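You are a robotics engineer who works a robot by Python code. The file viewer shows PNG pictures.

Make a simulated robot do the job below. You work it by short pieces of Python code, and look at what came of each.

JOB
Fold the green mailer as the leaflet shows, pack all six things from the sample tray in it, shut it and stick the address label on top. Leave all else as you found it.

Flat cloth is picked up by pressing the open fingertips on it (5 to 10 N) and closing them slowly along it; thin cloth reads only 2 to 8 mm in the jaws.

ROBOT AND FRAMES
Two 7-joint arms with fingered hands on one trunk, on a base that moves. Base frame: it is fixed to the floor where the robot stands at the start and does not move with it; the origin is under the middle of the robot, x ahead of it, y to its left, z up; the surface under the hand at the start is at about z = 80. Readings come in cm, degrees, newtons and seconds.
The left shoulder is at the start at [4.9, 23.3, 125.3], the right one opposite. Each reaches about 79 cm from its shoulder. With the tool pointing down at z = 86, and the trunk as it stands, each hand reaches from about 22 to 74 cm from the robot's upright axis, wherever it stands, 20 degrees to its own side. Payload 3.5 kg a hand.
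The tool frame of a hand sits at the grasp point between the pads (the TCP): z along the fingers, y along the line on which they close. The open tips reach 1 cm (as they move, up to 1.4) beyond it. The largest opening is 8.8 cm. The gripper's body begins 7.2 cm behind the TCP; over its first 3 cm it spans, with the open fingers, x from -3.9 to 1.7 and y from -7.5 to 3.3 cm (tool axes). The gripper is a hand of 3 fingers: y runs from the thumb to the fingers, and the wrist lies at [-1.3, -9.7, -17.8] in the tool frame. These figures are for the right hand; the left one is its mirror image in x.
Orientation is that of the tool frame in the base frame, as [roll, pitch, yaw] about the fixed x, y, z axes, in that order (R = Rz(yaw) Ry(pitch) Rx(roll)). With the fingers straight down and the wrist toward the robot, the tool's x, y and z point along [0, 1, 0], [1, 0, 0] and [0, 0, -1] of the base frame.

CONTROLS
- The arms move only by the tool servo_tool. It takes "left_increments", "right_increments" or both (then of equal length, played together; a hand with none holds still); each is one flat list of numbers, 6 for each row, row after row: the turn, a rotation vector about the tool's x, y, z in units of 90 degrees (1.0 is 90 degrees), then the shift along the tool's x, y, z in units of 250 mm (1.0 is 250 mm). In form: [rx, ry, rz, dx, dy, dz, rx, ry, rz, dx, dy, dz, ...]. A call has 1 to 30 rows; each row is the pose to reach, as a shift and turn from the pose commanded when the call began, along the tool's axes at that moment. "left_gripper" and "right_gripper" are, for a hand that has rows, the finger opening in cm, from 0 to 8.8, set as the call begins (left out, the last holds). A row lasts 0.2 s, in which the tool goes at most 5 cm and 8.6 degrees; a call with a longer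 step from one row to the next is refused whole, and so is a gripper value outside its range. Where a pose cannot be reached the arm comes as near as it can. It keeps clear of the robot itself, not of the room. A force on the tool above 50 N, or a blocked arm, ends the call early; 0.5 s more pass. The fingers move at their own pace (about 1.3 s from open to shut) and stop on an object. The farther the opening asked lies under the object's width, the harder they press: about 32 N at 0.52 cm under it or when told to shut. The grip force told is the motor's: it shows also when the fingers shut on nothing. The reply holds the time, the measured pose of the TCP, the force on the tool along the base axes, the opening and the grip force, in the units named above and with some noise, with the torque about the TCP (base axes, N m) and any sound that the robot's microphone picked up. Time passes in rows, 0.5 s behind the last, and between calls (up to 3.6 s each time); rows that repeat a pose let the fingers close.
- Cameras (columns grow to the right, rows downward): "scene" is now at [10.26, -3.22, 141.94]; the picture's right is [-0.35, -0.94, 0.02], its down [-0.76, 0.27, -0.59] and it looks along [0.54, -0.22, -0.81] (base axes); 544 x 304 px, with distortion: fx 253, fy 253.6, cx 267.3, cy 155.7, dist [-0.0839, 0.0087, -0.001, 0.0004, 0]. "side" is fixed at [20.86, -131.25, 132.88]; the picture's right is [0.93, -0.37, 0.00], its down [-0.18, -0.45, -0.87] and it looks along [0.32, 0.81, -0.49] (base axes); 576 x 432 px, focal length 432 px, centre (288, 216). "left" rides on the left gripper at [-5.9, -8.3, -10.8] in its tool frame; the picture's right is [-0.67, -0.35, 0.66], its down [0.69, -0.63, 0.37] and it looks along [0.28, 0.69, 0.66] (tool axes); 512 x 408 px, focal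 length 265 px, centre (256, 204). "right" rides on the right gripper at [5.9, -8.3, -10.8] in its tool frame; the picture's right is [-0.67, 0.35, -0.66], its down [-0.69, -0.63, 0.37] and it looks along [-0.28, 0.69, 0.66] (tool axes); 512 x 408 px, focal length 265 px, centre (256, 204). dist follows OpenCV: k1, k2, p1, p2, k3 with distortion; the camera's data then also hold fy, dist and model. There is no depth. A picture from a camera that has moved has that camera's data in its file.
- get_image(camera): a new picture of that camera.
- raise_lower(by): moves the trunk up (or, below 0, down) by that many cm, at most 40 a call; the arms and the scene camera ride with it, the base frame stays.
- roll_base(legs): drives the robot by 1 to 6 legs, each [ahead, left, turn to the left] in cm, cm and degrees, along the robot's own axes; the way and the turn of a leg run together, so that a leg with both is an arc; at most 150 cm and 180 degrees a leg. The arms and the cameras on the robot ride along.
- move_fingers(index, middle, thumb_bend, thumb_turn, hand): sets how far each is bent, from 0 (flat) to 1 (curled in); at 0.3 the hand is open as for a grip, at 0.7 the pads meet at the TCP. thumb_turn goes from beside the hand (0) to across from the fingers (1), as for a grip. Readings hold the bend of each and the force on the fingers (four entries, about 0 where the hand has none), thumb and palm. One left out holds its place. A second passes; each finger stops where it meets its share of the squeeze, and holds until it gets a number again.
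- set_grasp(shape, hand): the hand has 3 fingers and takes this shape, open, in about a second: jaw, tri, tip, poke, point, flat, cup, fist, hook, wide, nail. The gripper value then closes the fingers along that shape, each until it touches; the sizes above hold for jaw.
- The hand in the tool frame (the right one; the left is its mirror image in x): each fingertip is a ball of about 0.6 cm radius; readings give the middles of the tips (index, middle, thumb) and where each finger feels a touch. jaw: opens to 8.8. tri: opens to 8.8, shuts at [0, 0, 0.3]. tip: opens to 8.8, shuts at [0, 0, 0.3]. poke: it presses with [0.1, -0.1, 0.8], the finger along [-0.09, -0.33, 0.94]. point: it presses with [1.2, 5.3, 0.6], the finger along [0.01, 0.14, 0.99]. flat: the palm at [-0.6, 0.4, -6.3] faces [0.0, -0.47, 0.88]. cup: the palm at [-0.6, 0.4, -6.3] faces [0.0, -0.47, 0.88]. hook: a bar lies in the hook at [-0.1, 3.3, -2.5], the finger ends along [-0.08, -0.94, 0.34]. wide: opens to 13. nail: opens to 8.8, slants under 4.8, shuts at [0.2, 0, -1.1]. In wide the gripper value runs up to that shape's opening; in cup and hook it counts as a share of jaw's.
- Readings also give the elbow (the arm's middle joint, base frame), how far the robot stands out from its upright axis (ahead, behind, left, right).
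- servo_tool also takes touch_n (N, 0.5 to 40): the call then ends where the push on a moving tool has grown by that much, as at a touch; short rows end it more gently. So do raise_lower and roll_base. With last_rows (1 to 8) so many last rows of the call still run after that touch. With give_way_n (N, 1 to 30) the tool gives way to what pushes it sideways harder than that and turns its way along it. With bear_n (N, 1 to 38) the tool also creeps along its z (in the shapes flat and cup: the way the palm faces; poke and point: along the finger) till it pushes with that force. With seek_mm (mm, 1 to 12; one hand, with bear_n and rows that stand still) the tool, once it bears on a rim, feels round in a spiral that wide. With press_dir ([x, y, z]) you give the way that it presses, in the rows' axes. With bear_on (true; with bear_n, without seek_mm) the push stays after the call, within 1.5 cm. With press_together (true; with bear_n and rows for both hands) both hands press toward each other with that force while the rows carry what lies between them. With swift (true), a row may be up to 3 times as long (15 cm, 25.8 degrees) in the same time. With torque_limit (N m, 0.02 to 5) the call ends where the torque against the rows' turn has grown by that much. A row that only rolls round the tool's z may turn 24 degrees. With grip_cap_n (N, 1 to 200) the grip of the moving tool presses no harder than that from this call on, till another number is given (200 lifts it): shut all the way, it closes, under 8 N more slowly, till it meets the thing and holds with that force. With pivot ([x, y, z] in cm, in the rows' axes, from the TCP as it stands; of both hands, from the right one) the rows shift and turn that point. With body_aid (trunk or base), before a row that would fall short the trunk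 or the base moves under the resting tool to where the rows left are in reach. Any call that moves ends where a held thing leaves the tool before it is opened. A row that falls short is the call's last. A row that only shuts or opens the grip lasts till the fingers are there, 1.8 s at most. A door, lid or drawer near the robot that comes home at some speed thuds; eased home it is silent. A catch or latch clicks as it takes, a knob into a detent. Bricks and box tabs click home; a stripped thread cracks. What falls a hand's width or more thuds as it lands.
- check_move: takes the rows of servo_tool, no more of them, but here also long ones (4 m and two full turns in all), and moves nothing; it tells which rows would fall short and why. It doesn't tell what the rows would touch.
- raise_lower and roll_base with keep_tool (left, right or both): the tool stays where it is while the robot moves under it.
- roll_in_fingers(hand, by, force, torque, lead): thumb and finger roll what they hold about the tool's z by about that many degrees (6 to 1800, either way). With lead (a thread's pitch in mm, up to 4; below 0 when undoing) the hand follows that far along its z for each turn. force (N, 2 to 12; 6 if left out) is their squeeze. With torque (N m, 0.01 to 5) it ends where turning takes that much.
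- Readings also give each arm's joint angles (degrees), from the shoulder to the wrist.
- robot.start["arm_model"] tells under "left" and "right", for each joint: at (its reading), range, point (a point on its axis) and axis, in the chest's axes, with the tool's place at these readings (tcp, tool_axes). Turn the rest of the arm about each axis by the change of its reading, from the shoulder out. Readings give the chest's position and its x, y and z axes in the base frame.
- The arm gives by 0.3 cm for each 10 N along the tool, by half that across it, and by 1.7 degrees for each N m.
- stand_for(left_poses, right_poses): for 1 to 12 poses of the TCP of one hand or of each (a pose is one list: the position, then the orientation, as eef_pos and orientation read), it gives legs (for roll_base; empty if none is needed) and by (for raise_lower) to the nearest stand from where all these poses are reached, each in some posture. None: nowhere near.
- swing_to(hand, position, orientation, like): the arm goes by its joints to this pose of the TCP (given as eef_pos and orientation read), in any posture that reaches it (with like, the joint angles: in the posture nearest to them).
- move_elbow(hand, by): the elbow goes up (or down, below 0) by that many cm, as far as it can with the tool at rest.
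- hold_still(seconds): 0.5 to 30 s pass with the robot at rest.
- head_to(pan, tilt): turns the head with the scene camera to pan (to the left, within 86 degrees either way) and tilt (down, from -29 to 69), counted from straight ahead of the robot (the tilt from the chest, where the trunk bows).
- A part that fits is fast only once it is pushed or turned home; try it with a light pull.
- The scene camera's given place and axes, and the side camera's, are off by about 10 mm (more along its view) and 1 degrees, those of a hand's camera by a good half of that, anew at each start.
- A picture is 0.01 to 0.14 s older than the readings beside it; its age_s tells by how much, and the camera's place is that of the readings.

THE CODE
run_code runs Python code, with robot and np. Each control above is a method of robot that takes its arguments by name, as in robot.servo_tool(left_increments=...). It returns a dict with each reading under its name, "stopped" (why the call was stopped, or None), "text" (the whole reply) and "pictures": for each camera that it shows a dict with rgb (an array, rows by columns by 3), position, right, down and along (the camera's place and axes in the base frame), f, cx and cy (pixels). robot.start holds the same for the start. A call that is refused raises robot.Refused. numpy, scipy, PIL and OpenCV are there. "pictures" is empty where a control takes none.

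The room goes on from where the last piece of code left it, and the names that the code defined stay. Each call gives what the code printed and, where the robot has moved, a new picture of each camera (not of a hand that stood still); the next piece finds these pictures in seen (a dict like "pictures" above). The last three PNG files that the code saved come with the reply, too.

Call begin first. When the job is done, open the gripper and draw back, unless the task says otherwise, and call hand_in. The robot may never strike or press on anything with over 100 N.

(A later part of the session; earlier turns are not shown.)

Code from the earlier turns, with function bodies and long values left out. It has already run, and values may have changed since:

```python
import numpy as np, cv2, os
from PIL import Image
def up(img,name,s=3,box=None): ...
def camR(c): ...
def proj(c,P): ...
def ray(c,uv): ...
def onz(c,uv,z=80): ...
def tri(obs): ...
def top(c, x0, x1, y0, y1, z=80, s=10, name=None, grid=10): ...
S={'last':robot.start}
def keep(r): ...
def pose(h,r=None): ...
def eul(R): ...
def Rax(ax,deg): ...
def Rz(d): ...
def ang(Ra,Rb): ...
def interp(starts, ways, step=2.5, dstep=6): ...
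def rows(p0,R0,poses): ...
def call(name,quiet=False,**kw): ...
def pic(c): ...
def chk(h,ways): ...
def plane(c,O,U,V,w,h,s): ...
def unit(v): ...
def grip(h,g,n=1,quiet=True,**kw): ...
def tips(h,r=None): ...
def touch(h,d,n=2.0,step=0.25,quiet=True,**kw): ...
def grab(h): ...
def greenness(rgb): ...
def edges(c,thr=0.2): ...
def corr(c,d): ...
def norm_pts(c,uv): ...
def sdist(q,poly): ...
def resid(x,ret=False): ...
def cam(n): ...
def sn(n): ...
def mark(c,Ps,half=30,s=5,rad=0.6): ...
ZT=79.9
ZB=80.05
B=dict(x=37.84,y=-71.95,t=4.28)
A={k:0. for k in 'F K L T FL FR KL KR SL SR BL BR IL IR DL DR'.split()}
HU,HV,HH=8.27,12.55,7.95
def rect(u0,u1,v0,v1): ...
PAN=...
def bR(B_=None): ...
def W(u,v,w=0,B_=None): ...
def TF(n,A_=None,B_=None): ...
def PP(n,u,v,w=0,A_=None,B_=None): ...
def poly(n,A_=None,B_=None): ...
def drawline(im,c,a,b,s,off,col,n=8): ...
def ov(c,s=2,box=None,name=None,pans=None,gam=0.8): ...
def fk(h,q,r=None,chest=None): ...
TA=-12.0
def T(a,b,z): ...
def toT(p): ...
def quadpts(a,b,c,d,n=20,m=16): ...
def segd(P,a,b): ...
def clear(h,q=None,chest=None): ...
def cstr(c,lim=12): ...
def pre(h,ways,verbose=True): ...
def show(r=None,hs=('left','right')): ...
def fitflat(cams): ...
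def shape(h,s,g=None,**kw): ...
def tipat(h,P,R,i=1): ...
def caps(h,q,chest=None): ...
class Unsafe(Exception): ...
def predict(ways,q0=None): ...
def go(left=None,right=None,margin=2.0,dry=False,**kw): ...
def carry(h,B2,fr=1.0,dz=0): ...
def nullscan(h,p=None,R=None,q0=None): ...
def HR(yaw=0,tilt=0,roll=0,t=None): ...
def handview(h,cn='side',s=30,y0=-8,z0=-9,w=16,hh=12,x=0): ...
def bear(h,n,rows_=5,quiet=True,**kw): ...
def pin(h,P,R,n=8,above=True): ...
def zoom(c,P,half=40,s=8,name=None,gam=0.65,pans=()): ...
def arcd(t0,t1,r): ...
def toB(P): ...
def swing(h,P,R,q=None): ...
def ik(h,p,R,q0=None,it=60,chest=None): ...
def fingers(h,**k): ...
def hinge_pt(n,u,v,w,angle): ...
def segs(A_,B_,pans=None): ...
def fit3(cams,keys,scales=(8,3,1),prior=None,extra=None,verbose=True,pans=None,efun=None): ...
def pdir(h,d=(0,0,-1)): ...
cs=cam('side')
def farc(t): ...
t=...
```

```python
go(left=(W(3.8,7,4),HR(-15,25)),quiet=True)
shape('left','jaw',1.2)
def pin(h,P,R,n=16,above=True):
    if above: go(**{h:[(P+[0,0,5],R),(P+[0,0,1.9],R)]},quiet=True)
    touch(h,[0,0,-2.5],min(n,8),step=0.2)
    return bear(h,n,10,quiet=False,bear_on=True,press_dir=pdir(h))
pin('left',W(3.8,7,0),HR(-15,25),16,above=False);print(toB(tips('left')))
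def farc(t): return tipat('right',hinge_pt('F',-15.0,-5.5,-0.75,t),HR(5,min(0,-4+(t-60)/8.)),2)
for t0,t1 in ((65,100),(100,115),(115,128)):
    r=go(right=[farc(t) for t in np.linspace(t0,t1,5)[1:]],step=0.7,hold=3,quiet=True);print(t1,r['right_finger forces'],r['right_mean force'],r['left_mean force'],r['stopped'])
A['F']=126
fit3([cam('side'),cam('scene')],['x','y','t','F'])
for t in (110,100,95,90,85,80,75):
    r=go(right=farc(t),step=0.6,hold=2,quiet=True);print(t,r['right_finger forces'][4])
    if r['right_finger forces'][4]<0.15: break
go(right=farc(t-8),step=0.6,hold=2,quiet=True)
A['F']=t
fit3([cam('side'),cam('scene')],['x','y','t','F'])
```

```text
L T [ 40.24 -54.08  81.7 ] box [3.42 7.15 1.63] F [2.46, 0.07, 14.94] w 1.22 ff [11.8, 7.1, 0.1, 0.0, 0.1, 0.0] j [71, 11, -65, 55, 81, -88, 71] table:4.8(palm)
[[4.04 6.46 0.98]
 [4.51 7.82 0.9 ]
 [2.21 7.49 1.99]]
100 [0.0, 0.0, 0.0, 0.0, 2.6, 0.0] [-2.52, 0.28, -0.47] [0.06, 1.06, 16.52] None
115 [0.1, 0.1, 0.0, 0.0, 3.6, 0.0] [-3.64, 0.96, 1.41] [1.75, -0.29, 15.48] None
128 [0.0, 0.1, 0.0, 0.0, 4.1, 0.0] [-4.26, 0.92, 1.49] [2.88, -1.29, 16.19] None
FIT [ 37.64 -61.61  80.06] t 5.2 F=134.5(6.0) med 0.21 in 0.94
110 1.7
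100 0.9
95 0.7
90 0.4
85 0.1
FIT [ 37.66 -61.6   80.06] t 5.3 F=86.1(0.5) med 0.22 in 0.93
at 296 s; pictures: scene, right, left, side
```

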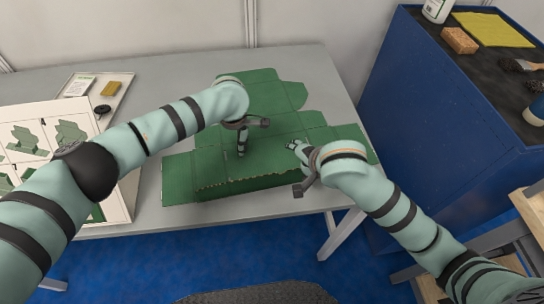

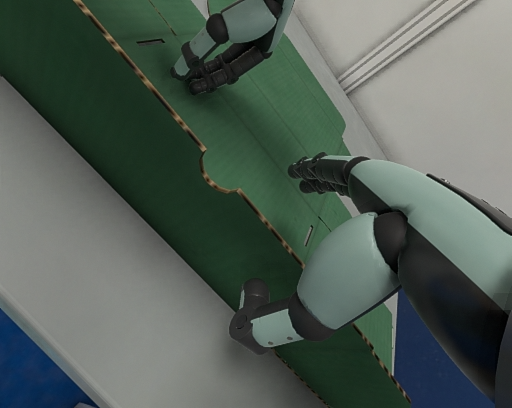

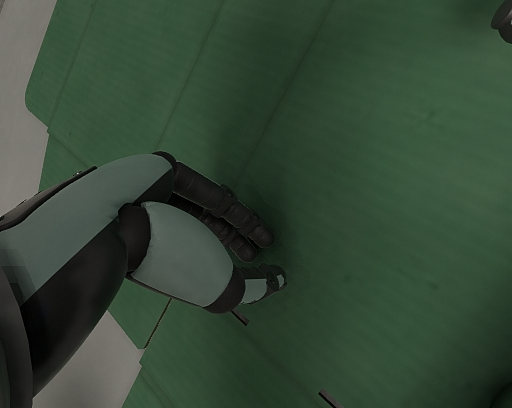

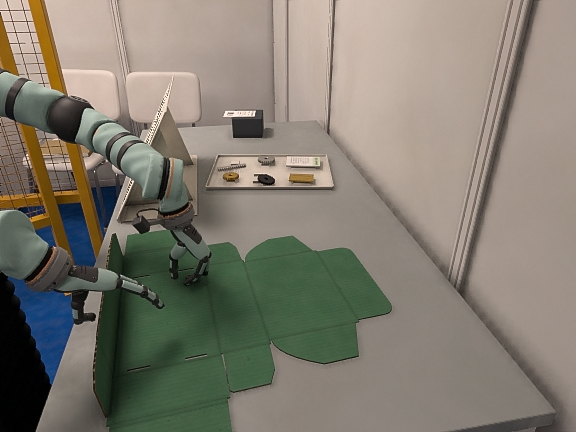

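```python
r=go(right=[farc(t) for t in np.linspace(85,136,9)],step=0.8,hold=5);
r=go(right=[farc(t) for t in np.linspace(130,78,8)],step=0.9,hold=3,quiet=True)
A['F']=91
fit3([cam('side'),cam('scene')],['x','y','t','F'])
```

```text
R T [ 36.64 -66.8   84.15] box [-1.49 -5.09  4.09] F [-4.71, 0.44, 2.23] w 8.57 ff [0.0, 0.0, 0.0, 0.0, 4.6, 0.0] j [27, 27, -28, 109, 45, -95, 60] 
FIT [ 37.7  -61.62  80.06] t 5.5 F=96.8(0.5) med 0.20 in 0.92
at 301 s; pictures: scene, right, side
```

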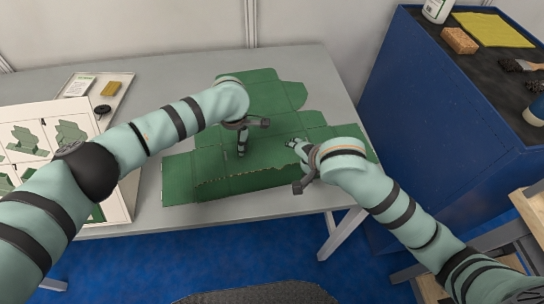

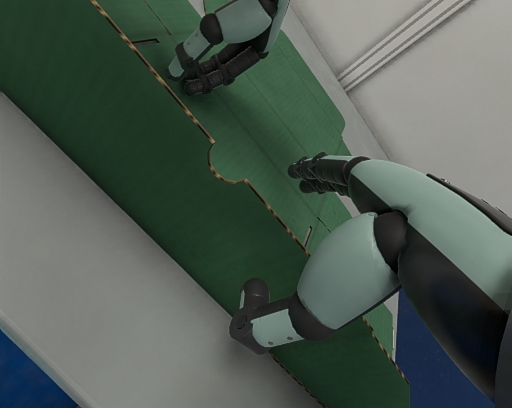

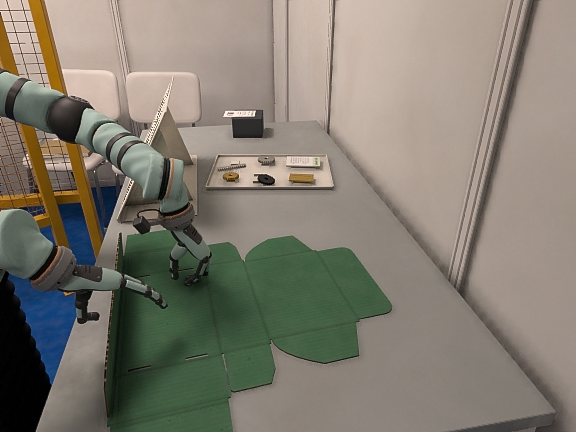

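```python
go(left=(pose('left')[0]+[0,0,12],None),right=(pose('right')[0]+bR()@[0,-6,7],None))
def chain(base,tip,L,side):
    base=np.array(base,float);tip=np.array(tip,float);d=tip-base;D=np.linalg.norm(d);e1=d/D;e2=np.array(side,float);e2=unit(e2-e1*(e2@e1))
    bs=np.radians(np.linspace(0,100,101)); P=np.stack([np.cumsum([L[k]*np.exp(-1j*bs*k) for k in range(3)],0)],0)[0]
    i=np.argmin(abs(abs(P[2])-D)); z=P[:,i]*np.exp(-1j*np.angle(P[2,i]))*D/abs(P[2,i])
    return [base]+[base+e1*c.real+e2*c.imag for c in z]
def handcaps(h,p,R,ft=None):
    s=1 if h=='right' else -1; ft=np.array(S['last'][h+'_fingertips'] if ft is None else ft,float); out=[]
    for n,b,t in (('idx',[s*.9,3.2,-6.4],ft[0]),('mid',[-s*1.0,3.2,-6.4],ft[1])):
        d=t-b; ch=chain(b,t,[4.0,2.4,1.8],[0,d[2],-d[1]])
        out+=[(n+str(k),ch[k],ch[k+1],.75 if k<2 else .62) for k in range(3)]
    b=np.array([s*.6,-2.4,-7.6]); d=ft[2]-b; ch=chain(b,ft[2],[3.4,3.2,1.7],[0,-d[2],d[1]] if abs(ft[2][0])<2 else [s,0,0])
    out+=[('th'+str(k),ch[k],ch[k+1],[1.2,.8,.62][k]) for k in range(3)]
    m=lambda x,y,z:np.array([s*x,y,z])
    out+=[('palm',m(.6,-3,-9.5),m(.8,2.6,-6.7),1.3),('palm',m(-1.8,-3,-9.5),m(-1.2,2.6,-6.7),1.3),('cam',m(5.9,-8.7,-11.3),m(5.9,-8.7,-11.3),2.3),('wrist',m(-1.3,-7.3,-14.6),m(-1.3,-9.7,-17.8),4.9)]
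    ax=m(0,.6,.8);e1=m(1,0,0);e2=np.cross(ax,e1);c=m(-1.3,-4.9,-11.4)
    ring=[c+3.4*(np.cos(a)*e1+np.sin(a)*e2) for a in np.linspace(0,2*np.pi,9)]
    out+=[('flange',ring[k],ring[k+1],.9) for k in range(8)]
    return [(n,p+R@a,p+R@b,r) for n,a,b,r in out]
def pdist(P,n,A_=None,B_=None):
    R,t=TF(n,A_,B_); q=(P-t)@R; pl=np.array(PAN[n][3],float); a=pl;d=np.roll(pl,-1,0)-pl
    e=q[:,None,:2]-a; cr=d[:,0]*e[...,1]-d[:,1]*e[...,0]; ins=(cr>=0).all(1)|(cr<=0).all(1)
    tt=np.clip((e*d).sum(-1)/(d*d).sum(-1),0,1); D=np.linalg.norm(e-tt[...,None]*d,axis=-1).min(1)
    return np.hypot(np.where(ins,0,D),q[:,2])-0.15
def hclear(h,p,R,A_=None,B_=None,ft=None,q=None,chest=None,lim=1.5,skip=(),pans=None):
    C=handcaps(h,p,R,ft)
    if q is not None: C+=caps(h,q,chest)[:3]
    P=[];rad=[];nm=[]
    for n,a,b,r in C:
        k=max(2,int(np.linalg.norm(b-a)/0.7)+1); P.append(np.linspace(a,b,k));rad+=[r]*k;nm+=[n]*k
    P=np.vstack(P);rad=np.array(rad);nm=np.array(nm);out={}
    for n in (pans or PAN):
        d=pdist(P,n,A_,B_)-rad
        for part in set(nm[d<lim]):
            if part not in skip: out[n+'/'+str(part)]=round(float(d[nm==part].min()),1)
    d=P[:,2]-rad-ZT
    for part in set(nm[(d<lim*.5)&(toT(P)[:,0]>22)]):
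        if part not in skip: out['table/'+str(part)]=round(float(d[nm==part].min()),1)
    return out
def drawhand(im,c,h,s,off=(0,0)):
    for n,a,b,r in handcaps(h,*pose(h)): drawline(im,c,a,b,s,np.array(off),(255,255,0),2)
cs=cam('side');fit3([cs,cam('scene')],['x','y','t','F'])
im=ov(cs,3.5,(0,120,280,380),pans=[]);drawhand(im,cs,'left',3.5,(0,120));drawhand(im,cs,'right',3.5,(0,120));Image.fromarray(im).save('a.png')
```

```text
L T [ 40.35 -54.06  93.1 ] box [ 3.38  7.27 13.03] F [0.4, -0.1, 1.1] w 1.3 ff [0.1, 0.1, 0.0, 0.0, 0.1, 0.1] j [79, 18, -61, 68, 96, -105, 83] 
R T [ 31.38 -73.71  92.31] box [ -7.41 -11.44  12.26] F [0.8, -0.1, 0.4] w 8.16 ff [0.0, 0.0, 0.0, 0.1, 0.0, 0.1] j [20, 40, -15, 130, 64, -108, 66] 
FIT [ 37.7  -61.62  80.06] t 5.5 F=96.9(0.5) med 0.19 in 0.96
at 303 s; pictures: scene, right, left, side, a.png
```

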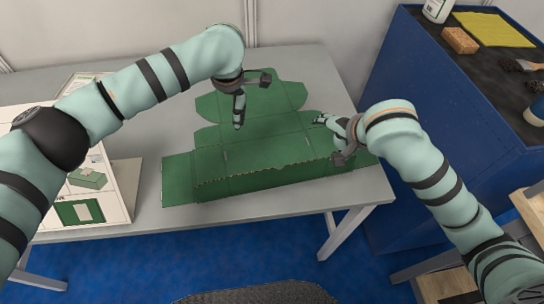

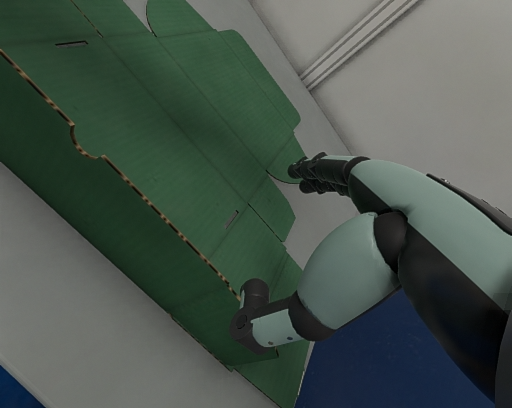

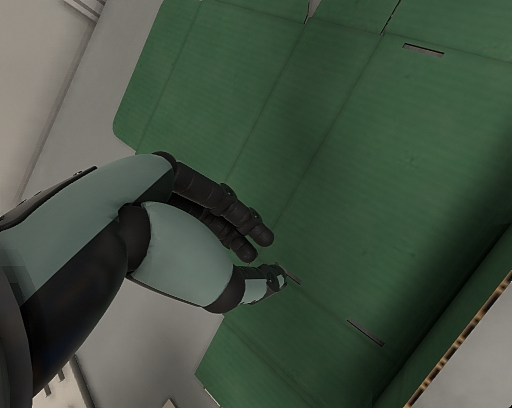

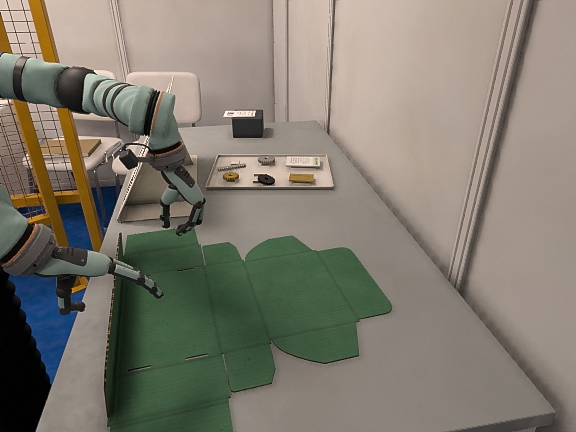

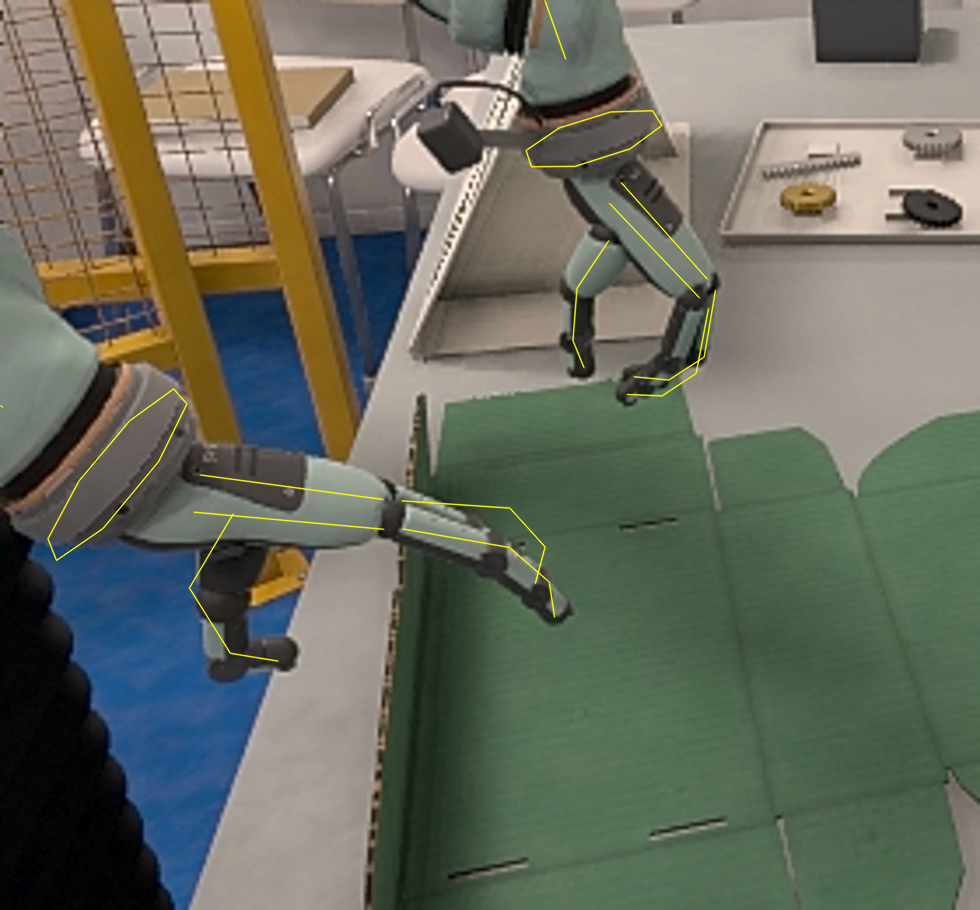

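```python
import inspect
def handcaps(h,p,R,ft=None):
    s=1 if h=='right' else -1; ft=np.array(S['last'][h+'_fingertips'] if ft is None else ft,float); out=[]
    for n,b,t,L in (('idx',[s*.9,3.2,-6.4],ft[0],[3.3,2.0,1.6]),('mid',[-s*1.0,3.2,-6.3],ft[1],[3.7,2.3,1.6])):
        d=t-b; ch=chain(b,t,L,[0,d[2],-d[1]])
        out+=[(n+str(k),ch[k],ch[k+1],.75 if k<2 else .62) for k in range(3)]
    b=np.array([s*.6,-2.4,-7.6]); d=ft[2]-b; ch=chain(b,ft[2],[3.2,3.1,1.7],[0,-d[2],d[1]] if abs(ft[2][0])<2 else [s,0,0])
    out+=[('th'+str(k),ch[k],ch[k+1],[1.2,.8,.62][k]) for k in range(3)]
    m=lambda x,y,z:np.array([s*x,y,z])
    out+=[('palm',m(.6,-3,-9.5),m(.8,2.3,-6.8),1.3),('palm',m(-1.8,-3,-9.5),m(-1.2,2.3,-6.8),1.3),('cam',m(5.9,-8.7,-11.3),m(5.9,-8.7,-11.3),2.3),('wrist',m(-1.3,-7.3,-14.6),m(-1.3,-9.7,-17.8),4.9)]
    ax=m(0,.6,.8);e1=m(1,0,0);e2=np.cross(ax,e1);c=m(-1.3,-4.9,-11.4)
    ring=[c+3.4*(np.cos(a)*e1+np.sin(a)*e2) for a in np.linspace(0,2*np.pi,9)]
    out+=[('flange',ring[k],ring[k+1],.9) for k in range(8)]
    return [(n,p+R@a,p+R@b,r) for n,a,b,r in out]
go(left=(T(38,-52,96),HR(-10,20,t=TA)),right=(T(26,-74,96),HR(10,5,t=TA)),quiet=True)
call('roll_base',legs=[[9,0,0]])
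shape('right','jaw',4.0)
def tilted(phi):
    A_=dict(A);B_=dict(B);A_['K']=phi;B_['p']=phi
    c=W(HU,0,0,dict(B,p=0,z=ZB))-bR(B_)@[HU,0,0];B_.update(x=c[0],y=c[1],z=c[2]);return A_,B_
Rl=HR(-10,30);pl=W(11.5,8.5,1.3);ql,e=ik('left',pl,Rl);print(ql,e,cstr(clear('left',ql)))
qr=None
for phi in (0,20,40,50,55,60,65,70):
    A_,B_=tilted(phi);pr=PP('F',-14.8,-9,0,A_,B_);Rr=HR(0,phi*0.7);qr,e=ik('right',pr,Rr,qr)
    mut=min(segd(np.linspace(a,b,5),a2,b2).min()-r-r2 for k,a,b,r in caps('left',ql) for k2,a2,b2,r2 in caps('right',qr))
    print(phi,hclear('left',pl,Rl,A_,B_,q=ql,lim=2.5,skip=('idx2','mid2','th2','idx1','mid1')),qr.astype(int),'%.1f %.1f'%(e,mut),cstr(clear('right',qr)))
```

```text
L T [ 46.85 -52.05  96.  ] box [10.04  8.66 15.92] F [-0.1, 0.0, 1.0] w 1.3 ff [0.0, 0.0, 0.1, 0.1, 0.0, 0.0] j [78, 28, -61, 87, 95, -107, 94] leaflet:3.0(fore)
R T [ 34.9  -74.09  95.94] box [ -3.95 -12.16  15.88] F [0.8, -0.5, 0.0] w 8.16 ff [0.1, 0.0, 0.1, 0.0, 0.0, 0.0] j [24, 48, -15, 139, 86, -125, 87] 
[ 69.44  13.78 -63.8   56.74  85.85 -93.33  77.6 ] 0.0023557115335646507 leaflet:2.6(fore) table:3.8(palm)
0 {'K/idx0': 2.0, 'K/mid0': 0.9, 'L/idx0': 2.3, 'L/mid0': 0.9, 'DL/mid0': 2.4, 'table/mid0': 1.2} [   4   35  -24  140   45 -108   73] 0.0 13.4 table:8.1(upper)
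20 {'K/idx0': 2.0, 'K/mid0': 0.9, 'L/idx0': 2.3, 'L/mid0': 0.9, 'DL/mid0': 2.4, 'table/mid0': 1.2} [  23   33  -18  132   88 -144   97] 0.0 10.3 table:9.8(upper)
40 {'K/idx0': 2.0, 'K/mid0': 0.9, 'L/idx0': 2.3, 'L/mid0': 0.9, 'DL/mid0': 2.4, 'table/mid0': 1.2} [  44   40  -26  113  116 -149  108] 0.0 8.5 
50 {'F/cam': 2.1, 'K/idx0': 2.0, 'K/mid0': 0.9, 'L/idx0': 2.3, 'L/mid0': 0.9, 'FL/fore2': 2.3, 'DL/mid0': 2.4, 'table/mid0': 1.2} [  52   40  -30  100  123 -150  106] 0.0 8.4 
55 {'F/fore2': 1.8, 'F/wrist': 1.8, 'F/cam': 0.9, 'K/idx0': 2.0, 'K/mid0': 0.9, 'L/idx0': 2.3, 'L/mid0': 0.9, 'FL/fore2': 1.4, 'FL/wrist': 2.4, 'DL/mid0': 2.4, 'table/mid0': 1.2} [  56   39  -32   93  126 -151  105] 0.0 8.6 
60 {'F/fore2': 0.9, 'F/wrist': 0.3, 'F/cam': -0.1, 'K/idx0': 2.0, 'K/mid0': 0.9, 'L/idx0': 2.3, 'L/mid0': 0.9, 'FL/fore2': 0.8, 'FL/wrist': 1.0, 'DL/mid0': 2.4, 'table/mid0': 1.2} [  60   37  -33   85  128 -152  103] 0.0 9.0 
65 {'F/fore2': 0.2, 'F/wrist': -1.2, 'F/cam': -0.6, 'K/idx0': 2.0, 'K/mid0': 0.9, 'L/idx0': 2.3, 'L/mid0': 0.9, 'FL/fore2': 0.3, 'FL/wrist': -0.3, 'DL/mid0': 2.4, 'table/mid0': 1.2} [  64   35  -35   76  130 -154  101] 0.0 8.6 
70 {'base/th1': 2.4, 'F/fore2': -0.1, 'F/wrist': -2.7, 'F/cam': -1.0, 'K/idx0': 2.0, 'K/mid0': 0.9, 'L/idx0': 2.3, 'L/mid0': 0.9, 'FL/fore2': 0.0, 'FL/wrist': -1.4, 'DL/mid0': 2.4, 'table/mid0': 1.2} [  67   32  -36   66  131 -156   98] 0.0 8.3
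at 308 s; pictures: scene, right, left, side
```

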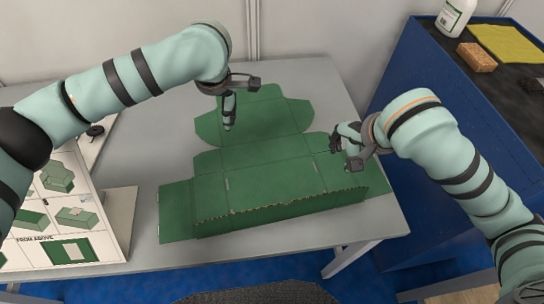

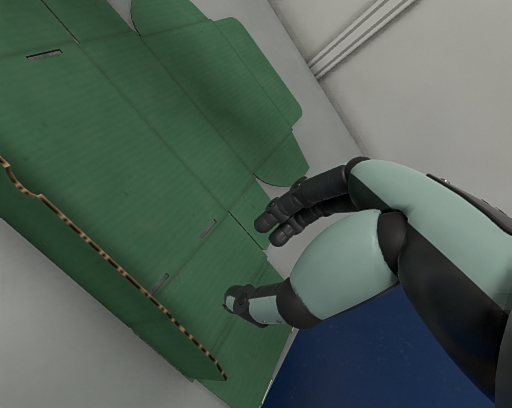

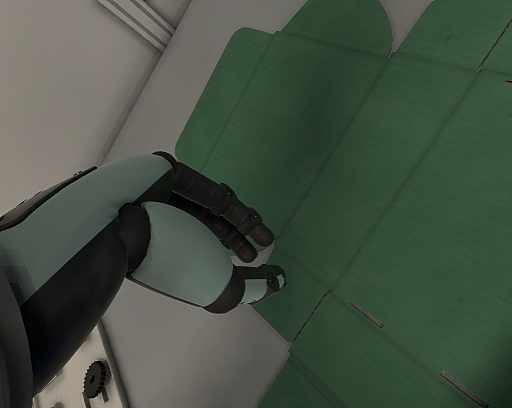

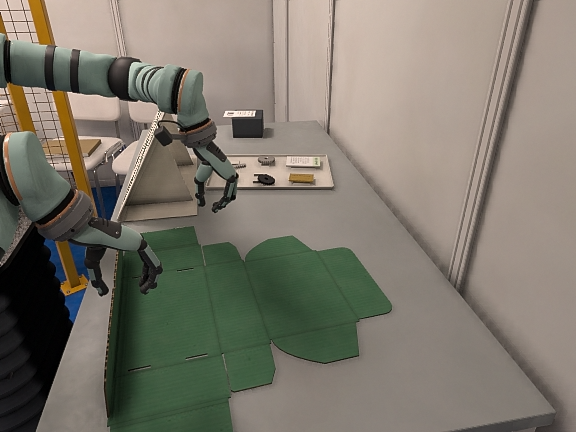

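```python
call('move_elbow',hand='left',by=6,quiet=True)
pin('left',W(11.6,8.0,0),HR(-10,30),18);print(toB(tips('left')))
Rr=HR(0,3)
go(right=[(PP('F',-14.8,-9,0)+[0,0,5],Rr),(PP('F',-14.8,-9,0),Rr)])
for i in range(2): r=grip('right',0,grip_cap_n=14)
show(r);print(toB(tips('right')),r['right_finger_force'])
```

```text
L T [ 48.79 -52.56  81.69] box [11.91  7.96  1.61] F [1.89, 0.53, 16.48] w 1.19 ff [7.5, 12.2, 0.0, 0.0, 0.0, 0.0] j [77, 15, -78, 55, 95, -83, 76] leaflet:3.3(fore) table:4.3(palm)
[[12.48  7.38  0.86]
 [12.91  8.67  0.79]
 [10.7   8.2   2.05]]
Traceback (most recent call last):
  File "code51", line 5, in <module>
    go(right=[(PP('F',-14.8,-9,0)+[0,0,5],Rr),(PP('F',-14.8,-9,0),Rr)])
    ~~^^^^^^^^^^^^^^^^^^^^^^^^^^^^^^^^^^^^^^^^^^^^^^^^^^^^^^^^^^^^^^^^^
  File "code25", line 41, in go
    if bad: raise Unsafe(str(bad))
            ^^^^^^^^^^^^^^^^^^^^^^
Unsafe: [('right', 'ik', np.float64(1.2647795914304925), array([  -3,   -1,   -6,  138,   38, -119,   38]))]
at 315 s; pictures: scene, left, side
```

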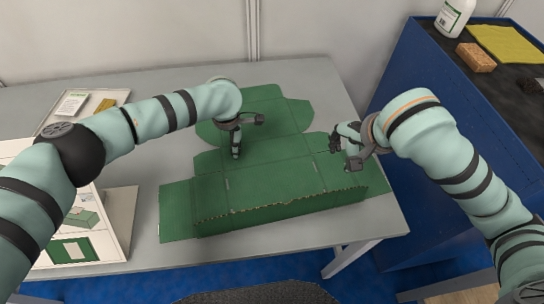

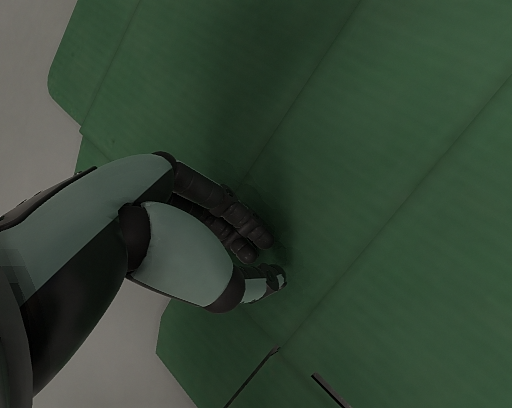

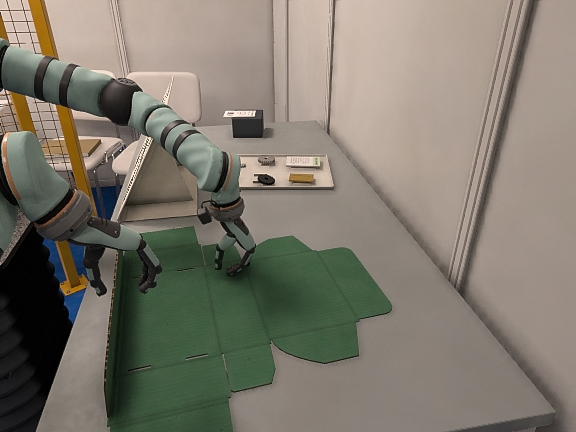

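```python
Rr=HR(0,14)
go(right=[(PP('F',-14.8,-9,0)+[1,0,3.5],Rr),(PP('F',-14.8,-9,0),Rr)])
for i in range(2): r=grip('right',0,grip_cap_n=14)
show(r);print(toB(tips('right')),r['right_finger_force'])
```

```text
R T [ 30.98 -71.27  86.7 ] box [-7.59 -8.97  6.65] F [-0.7, 0.0, -0.4] w 3.85 ff [0.0, 0.1, 0.0, 0.1, 0.1, 0.0] j [17, 42, -28, 135, 72, -122, 89] 
L T [ 48.79 -52.54  81.84] box [11.91  7.98  1.76] F [-0.98, 2.69, 19.07] w 1.24 ff [9.0, 10.3, 0.0, 0.1, 0.0, 0.1] j [77, 15, -78, 55, 95, -83, 76] leaflet:3.4(fore) table:4.5(palm)
R T [ 31.05 -71.4   86.58] box [-7.53 -9.11  6.53] F [0.42, -0.15, -0.24] w 0.0 ff [10.2, 3.3, 0.1, 0.0, 13.3, 0.1] j [17, 42, -28, 135, 71, -122, 89] 
[[ -7.23  -8.53   6.01]
 [ -7.13 -10.05   6.18]
 [ -8.19  -9.13   6.41]] 13.9
at 319 s; pictures: scene, right, side
```

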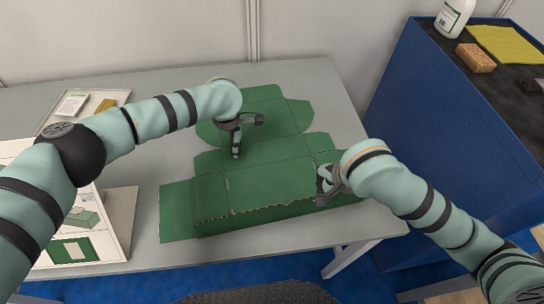

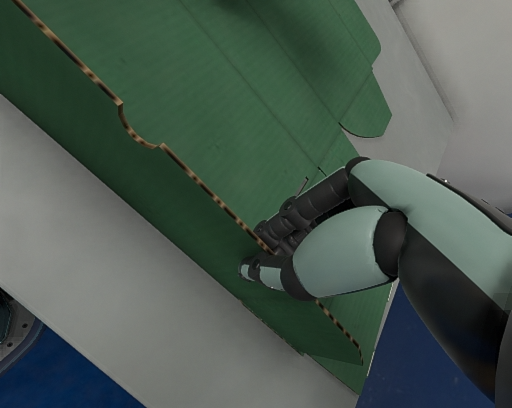

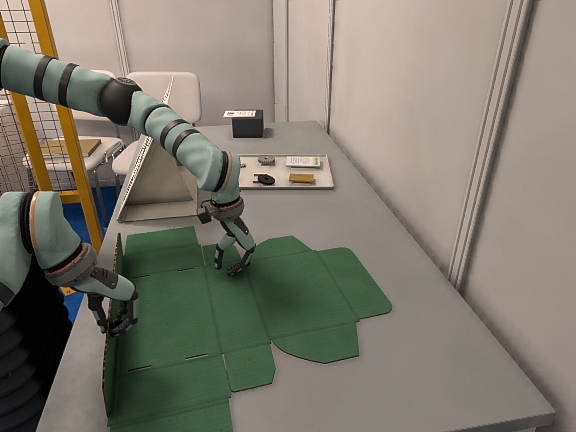

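```python
Bflat=dict(B,p=0,z=ZB);Aflat=dict(A)
g0=toB(pose('right')[0])
def tiltpose(phi):
    c=np.array([HU,0,0]); q=c+Rax([0,1,0],phi)@(g0-c); return (W(*q,B_=Bflat),HR(0,14+0.58*phi,t=Bflat['t']))
for t0,t1 in ((0,12),(12,25),(25,40)):
    r=go(right=[tiltpose(t) for t in np.linspace(t0,t1,4)[1:]],step=0.9,hold=2,quiet=True);print(t1,r['right_finger forces'],r['right_mean force'],r['left_mean force'],r['stopped'])
def settilt(phi):
    B.update(Bflat);A_,B_=tilted(phi);A.update(A_);B.update(B_)
settilt(40)
cs=cam('side');fit3([cs,cam('scene')],['x','y','z','t','p','F','K','L']);show()
ov(cs,2.5,(20,130,420,432),'a.png');
```

```text
12 [9.5, 3.5, 0.0, 0.0, 13.2, 0.1] [-0.29, -0.39, -1.82] [-0.6, 2.73, 20.18] None
25 [9.3, 3.9, 0.1, 0.0, 13.4, 0.0] [-1.59, -1.38, -2.08] [0.24, 0.69, 17.39] None
40 [9.1, 4.2, 0.0, 0.0, 13.8, 0.0] [-2.06, -1.52, -1.09] [2.01, 0.39, 17.33] None
FIT [ 39.66 -61.5   85.56] t 5.7 z=85.6(0.1) p=39.6(0.4) F=98.0(2.5) K=38.3(1.6) L=1.5(1.7) med 0.18 in 0.98
L T [ 48.88 -52.61  81.59] box [10.27  7.94  3.35] F [2.01, 0.39, 17.33] w 1.5 ff [12.3, 3.4, 0.0, 0.0, 0.0, 0.1] j [77, 15, -78, 56, 95, -83, 77] leaflet:3.1(fore) table:4.3(palm)
R T [ 38.83 -70.51  95.18] box [-7.45 -8.88  6.32] F [-2.06, -1.52, -1.09] w 0.0 ff [9.1, 4.2, 0.0, 0.0, 13.8, 0.0] j [53, 46, -37, 106, 123, -140, 105]
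at 325 s; pictures: scene, right, side, a.png
```

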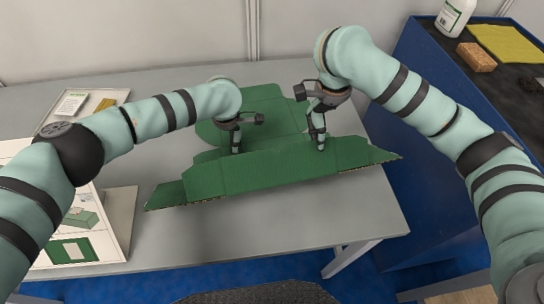

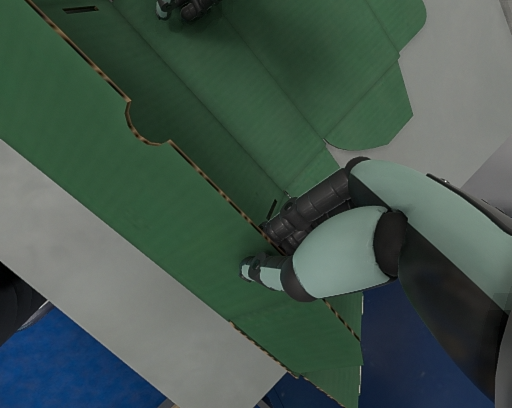

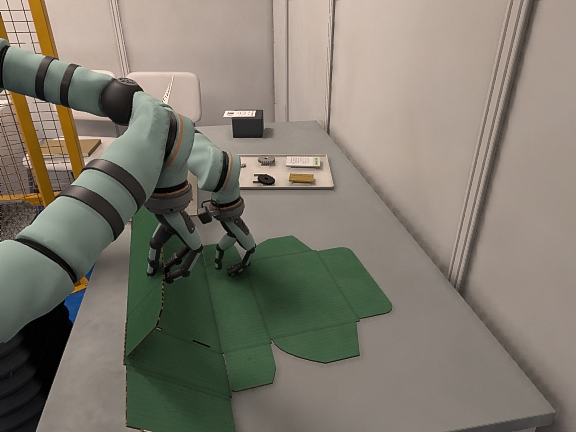

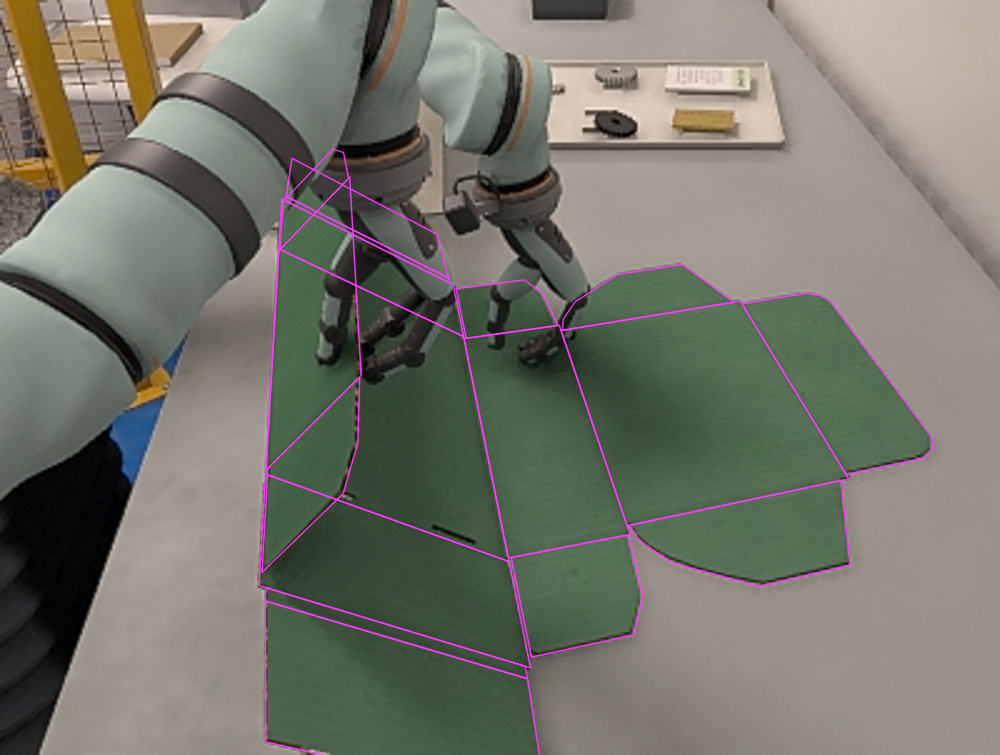

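```python
for t0,t1 in ((40,50),(50,58)):
    r=go(right=[tiltpose(t) for t in np.linspace(t0,t1,4)[1:]],step=0.7,hold=4,quiet=True);print(t1,r['right_finger forces'],r['right_mean force'],r['left_mean force'],r['stopped'])
call('hold_still',quiet=True,seconds=3)
r=go(right=[tiltpose(t) for t in np.linspace(58,20,6)[1:]],step=0.9,hold=4,quiet=True);print(r['right_finger forces'],r['right_mean force'])
go(left=(pose('left')[0]+[0,0,2],None),quiet=True)
go(left=(W(1,7,17,Bflat),HR(-10,20,t=Bflat['t'])),quiet=True)
r=go(right=[tiltpose(t) for t in np.linspace(20,0.5,4)[1:]],step=0.8,hold=2,quiet=True);print(r['right_finger forces'],r['right_mean force'])
B.update(Bflat);A['K']=22;A['L']=0
cs=cam('side');fit3([cs,cam('scene')],['x','y','t','p','F','K','L']);show()
ov(cs,2.5,(20,130,420,432),'a.png');
```

```text
50 [9.2, 4.4, 0.1, 0.0, 14.5, 0.0] [-1.71, 1.6, -0.44] [3.0, -0.52, 19.0] None
58 [9.7, 4.5, 0.0, 0.0, 15.6, 0.1] [-1.8, 0.21, 0.75] [2.51, -0.47, 17.41] None
[9.0, 3.8, 0.0, 0.1, 13.2, 0.0] [-0.08, 0.11, 0.35]
[10.1, 2.2, 0.0, 0.0, 12.5, 0.0] [0.11, -0.1, 0.13]
FIT [ 37.41 -61.54  80.14] t 5.8 p=0.6(0.6) F=96.1(0.7) K=24.1(1.3) L=-2.3(1.7) med 0.20 in 0.93
L T [ 38.03 -54.49  96.97] box [ 1.15  6.95 16.85] F [0.01, -0.08, -0.3] w 1.23 ff [0.1, 0.0, 0.0, 0.1, 0.0, 0.0] j [93, 32, -80, 105, 102, -98, 119] 
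R T [ 31.04 -71.32  86.71] box [-7.4  -9.09  6.49] F [0.11, -0.1, 0.13] w 0.0 ff [10.1, 2.2, 0.0, 0.0, 12.5, 0.0] j [21, 47, -33, 135, 72, -118, 93]
at 343 s; pictures: scene, right, left, side, a.png
```

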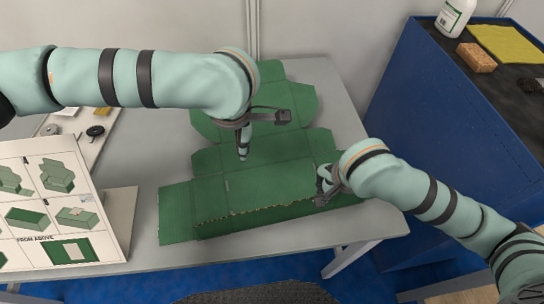

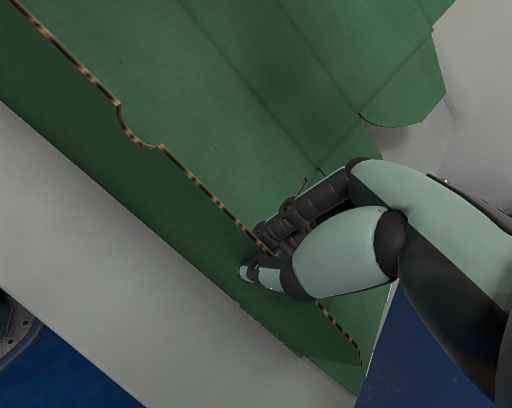

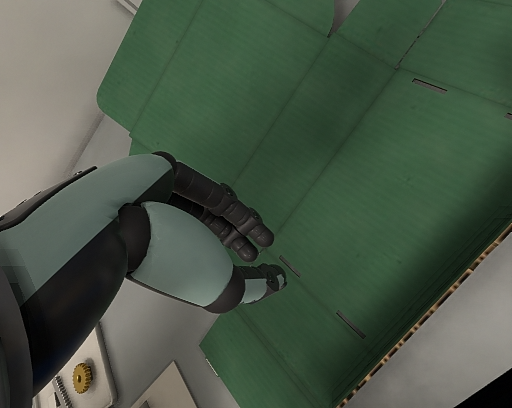

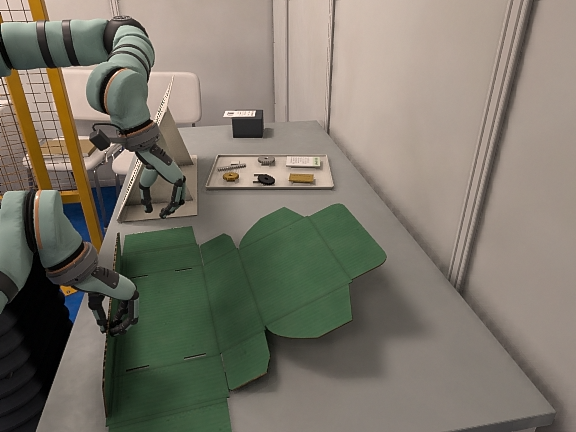

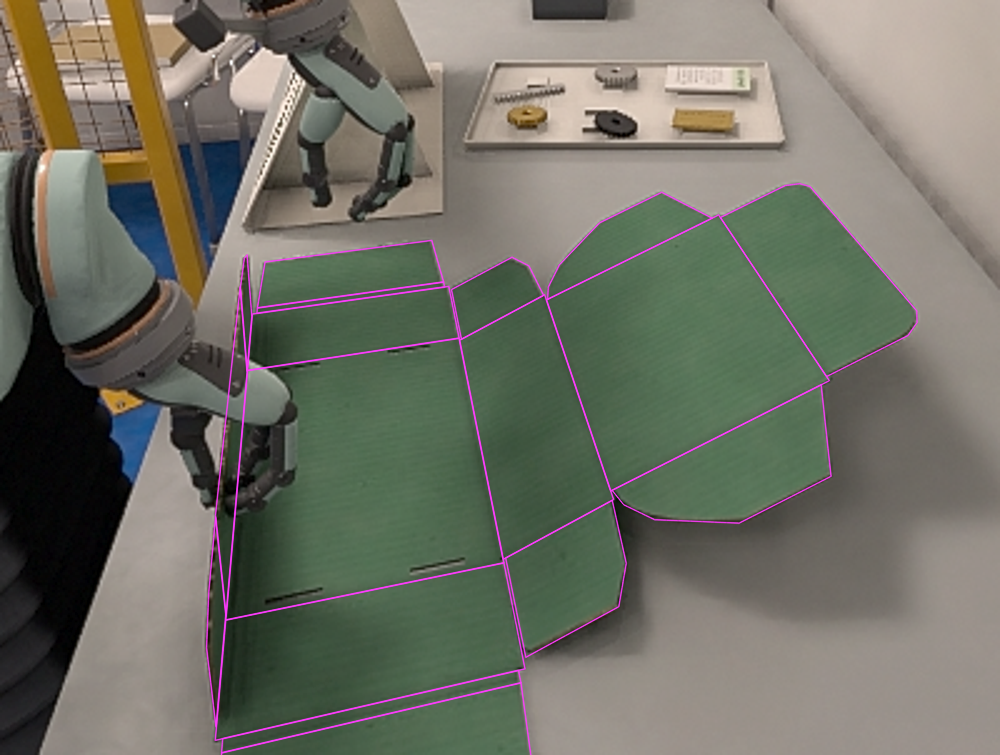

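```python
shape('left','flat');FT={}
mir=lambda ft:np.array(ft)*[-1,1,1]
FT['flat']=mir(S['last']['left_fingertips']);print(FT['flat'],S['last']['left_bend'])
tiles=[handview('left',s=22,y0=-10,z0=-14,w=21,hh=16)]
for k in (dict(thumb_turn=0,thumb_bend=0),dict(thumb_turn=0.5,thumb_bend=1.0),dict(thumb_turn=1,thumb_bend=1.0),dict(thumb_turn=1,thumb_bend=0.0),dict(thumb_turn=1,thumb_bend=0.7)):
    fingers('left',**k);f=mir(fingers('left',**k));print(k,f[2],S['last']['left_bend']);tiles.append(handview('left',s=22,y0=-10,z0=-14,w=21,hh=16))
Image.fromarray(np.vstack([np.hstack(tiles[:3]),np.hstack(tiles[3:])])).save('a.png')
```

```text
[[ 1.03  8.13 -2.  ]
 [-0.92  8.92 -1.65]
 [ 3.29  4.75 -3.89]] [0.0, 0.0, 0.7, 0.0]
{'thumb_turn': 0, 'thumb_bend': 0} [ 9.01 -3.92 -7.62] [0.0, 0.0, 0.0, 0.04]
{'thumb_turn': 0.5, 'thumb_bend': 1.0} [ 2.96  3.31 -3.89] [0.0, 0.0, 0.98, 0.08]
{'thumb_turn': 1, 'thumb_bend': 1.0} [ 3.16  3.41 -3.85] [0.0, 0.0, 1.0, 0.07]
{'thumb_turn': 1, 'thumb_bend': 0.0} [ 0.28 -6.56 -0.58] [0.0, 0.0, 0.06, 0.98]
{'thumb_turn': 1, 'thumb_bend': 0.7} [-0.26 -1.29  0.41] [0.0, 0.0, 0.33, 1.0]
at 364 s; pictures: scene, left, side, a.png
```

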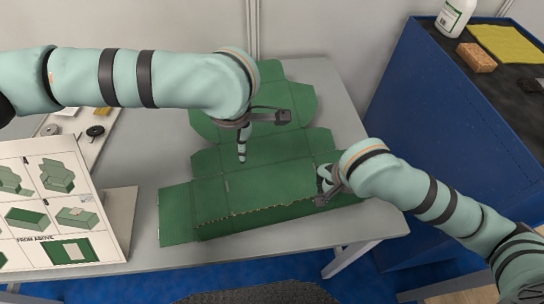

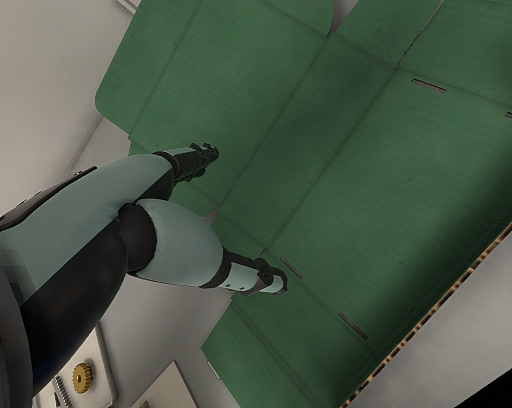

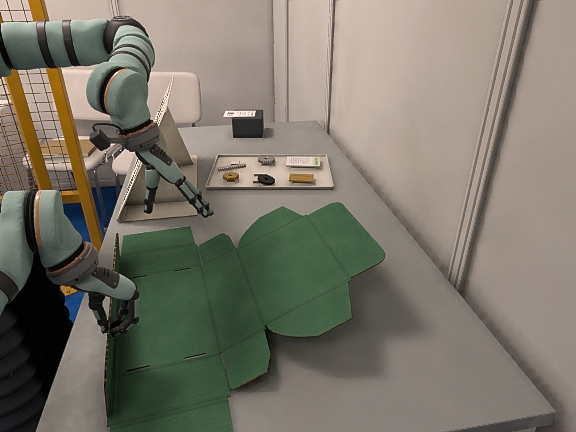

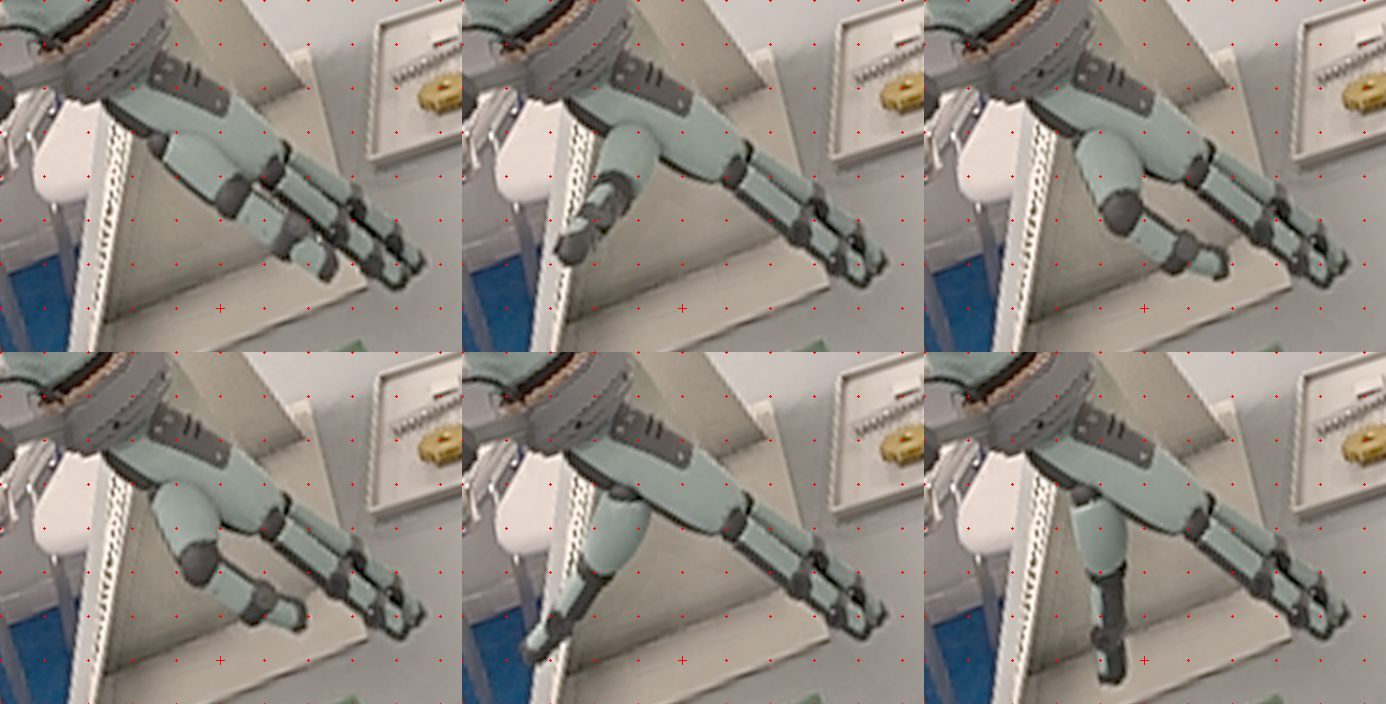

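```python
FT['jaw1']=np.array([[.55,1.2,.3],[-.9,1.2,.3],[0,-1.25,.3]])
FT['flatx']=np.array([[1.03,8.13,-2.0],[-.92,8.92,-1.65],[-.26,-1.29,.41]])
FT['poke']=np.array([[.15,.1,.22],[-.73,-.27,-3.7],[.9,0,-3.35]])
def mkB(a,b,t): p=T(a,b,0); return dict(x=p[0],y=p[1],t=TA+t,z=ZB,p=0)
def kpose(K,yaw,tilt,lam,B_,ft,r=6.4,v=-10,i=0):
    A_=dict(A,K=K,L=0); R=bR(B_)@Rax([0,-1,0],lam)@HR(yaw,tilt,t=0); P=PP('K',HU+r,v,-0.78,A_,B_); return P-R@ft[i],R,A_
import itertools,time
t0=time.time()
for (a,b,t) in ((37.4,-61.5,5.8),(37,-61,-15),(38,-58,-30)):
  B_=mkB(a,b,t)
  for shp in('flatx','jaw1'):
    ft=FT[shp];line=[]
    for K in (24,60,90,135):
        best=[]
        for yaw,tilt,lam in itertools.product((70,80,90,100),(-60,-45,-30,-15,0),(-70,-45,-20,0,25,50)):
            p,R,A_=kpose(K,yaw,tilt,lam,B_,ft)
            c=hclear('right',p,R,A_,B_,ft,lim=0.6,pans=['K','KR','L','DR','SR','IR','base'])
            w=min([v for k,v in c.items() if k not in('K/idx2','KR/idx2','K/idx1','KR/idx1')]+[0.6])
            if w<-0.2 or min(c.values())<-0.45: continue
            wr=p+R@[-1.3,-9.7,-17.8]; d=np.linalg.norm(wr-T(-1,-75.5,120))
            best.append((round(float(d)),w,yaw,tilt,lam))
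        best.sort();line.append((K,best[:2]))
    print(a,b,t,shp,line)
print(time.time()-t0)
```

```text
37.4 -61.5 5.8 flatx [(24, []), (60, [(65, -0.2, 70, -30, -70), (69, -0.0, 70, -15, -70)]), (90, [(59, -0.1, 70, -30, -45), (59, 0.0, 100, 0, 0)]), (135, [(44, -0.1, 100, 0, 50), (47, 0.4, 90, 0, 25)])]
37.4 -61.5 5.8 jaw1 [(24, []), (60, [(68, -0.1, 90, -45, -45), (69, -0.1, 80, 0, -45)]), (90, [(58, -0.1, 80, -15, -20), (61, 0.3, 90, -15, -20)]), (135, [(44, 0.1, 100, 0, 25), (46, -0.2, 70, 0, 0)])]
37 -61 -15 flatx [(24, []), (60, [(56, -0.2, 70, -30, -70), (60, -0.0, 70, -15, -70)]), (90, [(50, -0.1, 70, -30, -45), (50, -0.1, 90, -15, 0)]), (135, [(35, -0.1, 100, 0, 50), (38, 0.4, 90, 0, 25)])]
37 -61 -15 jaw1 [(24, []), (60, [(60, -0.1, 90, -45, -45), (61, 0.2, 90, -30, -45)]), (90, [(50, -0.1, 80, -15, -20), (53, 0.1, 90, -30, -20)]), (135, [(37, -0.1, 80, -15, 25), (37, 0.1, 100, 0, 25)])]
38 -58 -30 flatx [(24, []), (60, [(48, -0.2, 70, -30, -70), (53, -0.0, 70, -15, -70)]), (90, [(42, -0.1, 70, -30, -45), (43, -0.1, 90, -15, 0)]), (135, [(30, -0.1, 100, 0, 50), (32, 0.4, 90, 0, 25)])]
38 -58 -30 jaw1 [(24, []), (60, [(53, -0.1, 90, -45, -45), (54, 0.2, 90, -30, -45)]), (90, [(44, -0.1, 80, -15, -20), (47, 0.1, 90, -30, -20)]), (135, [(33, -0.1, 80, -15, 25), (33, 0.1, 100, 0, 25)])]
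7.985294818878174
at 364 s; pictures: none, as the robot has not moved
```

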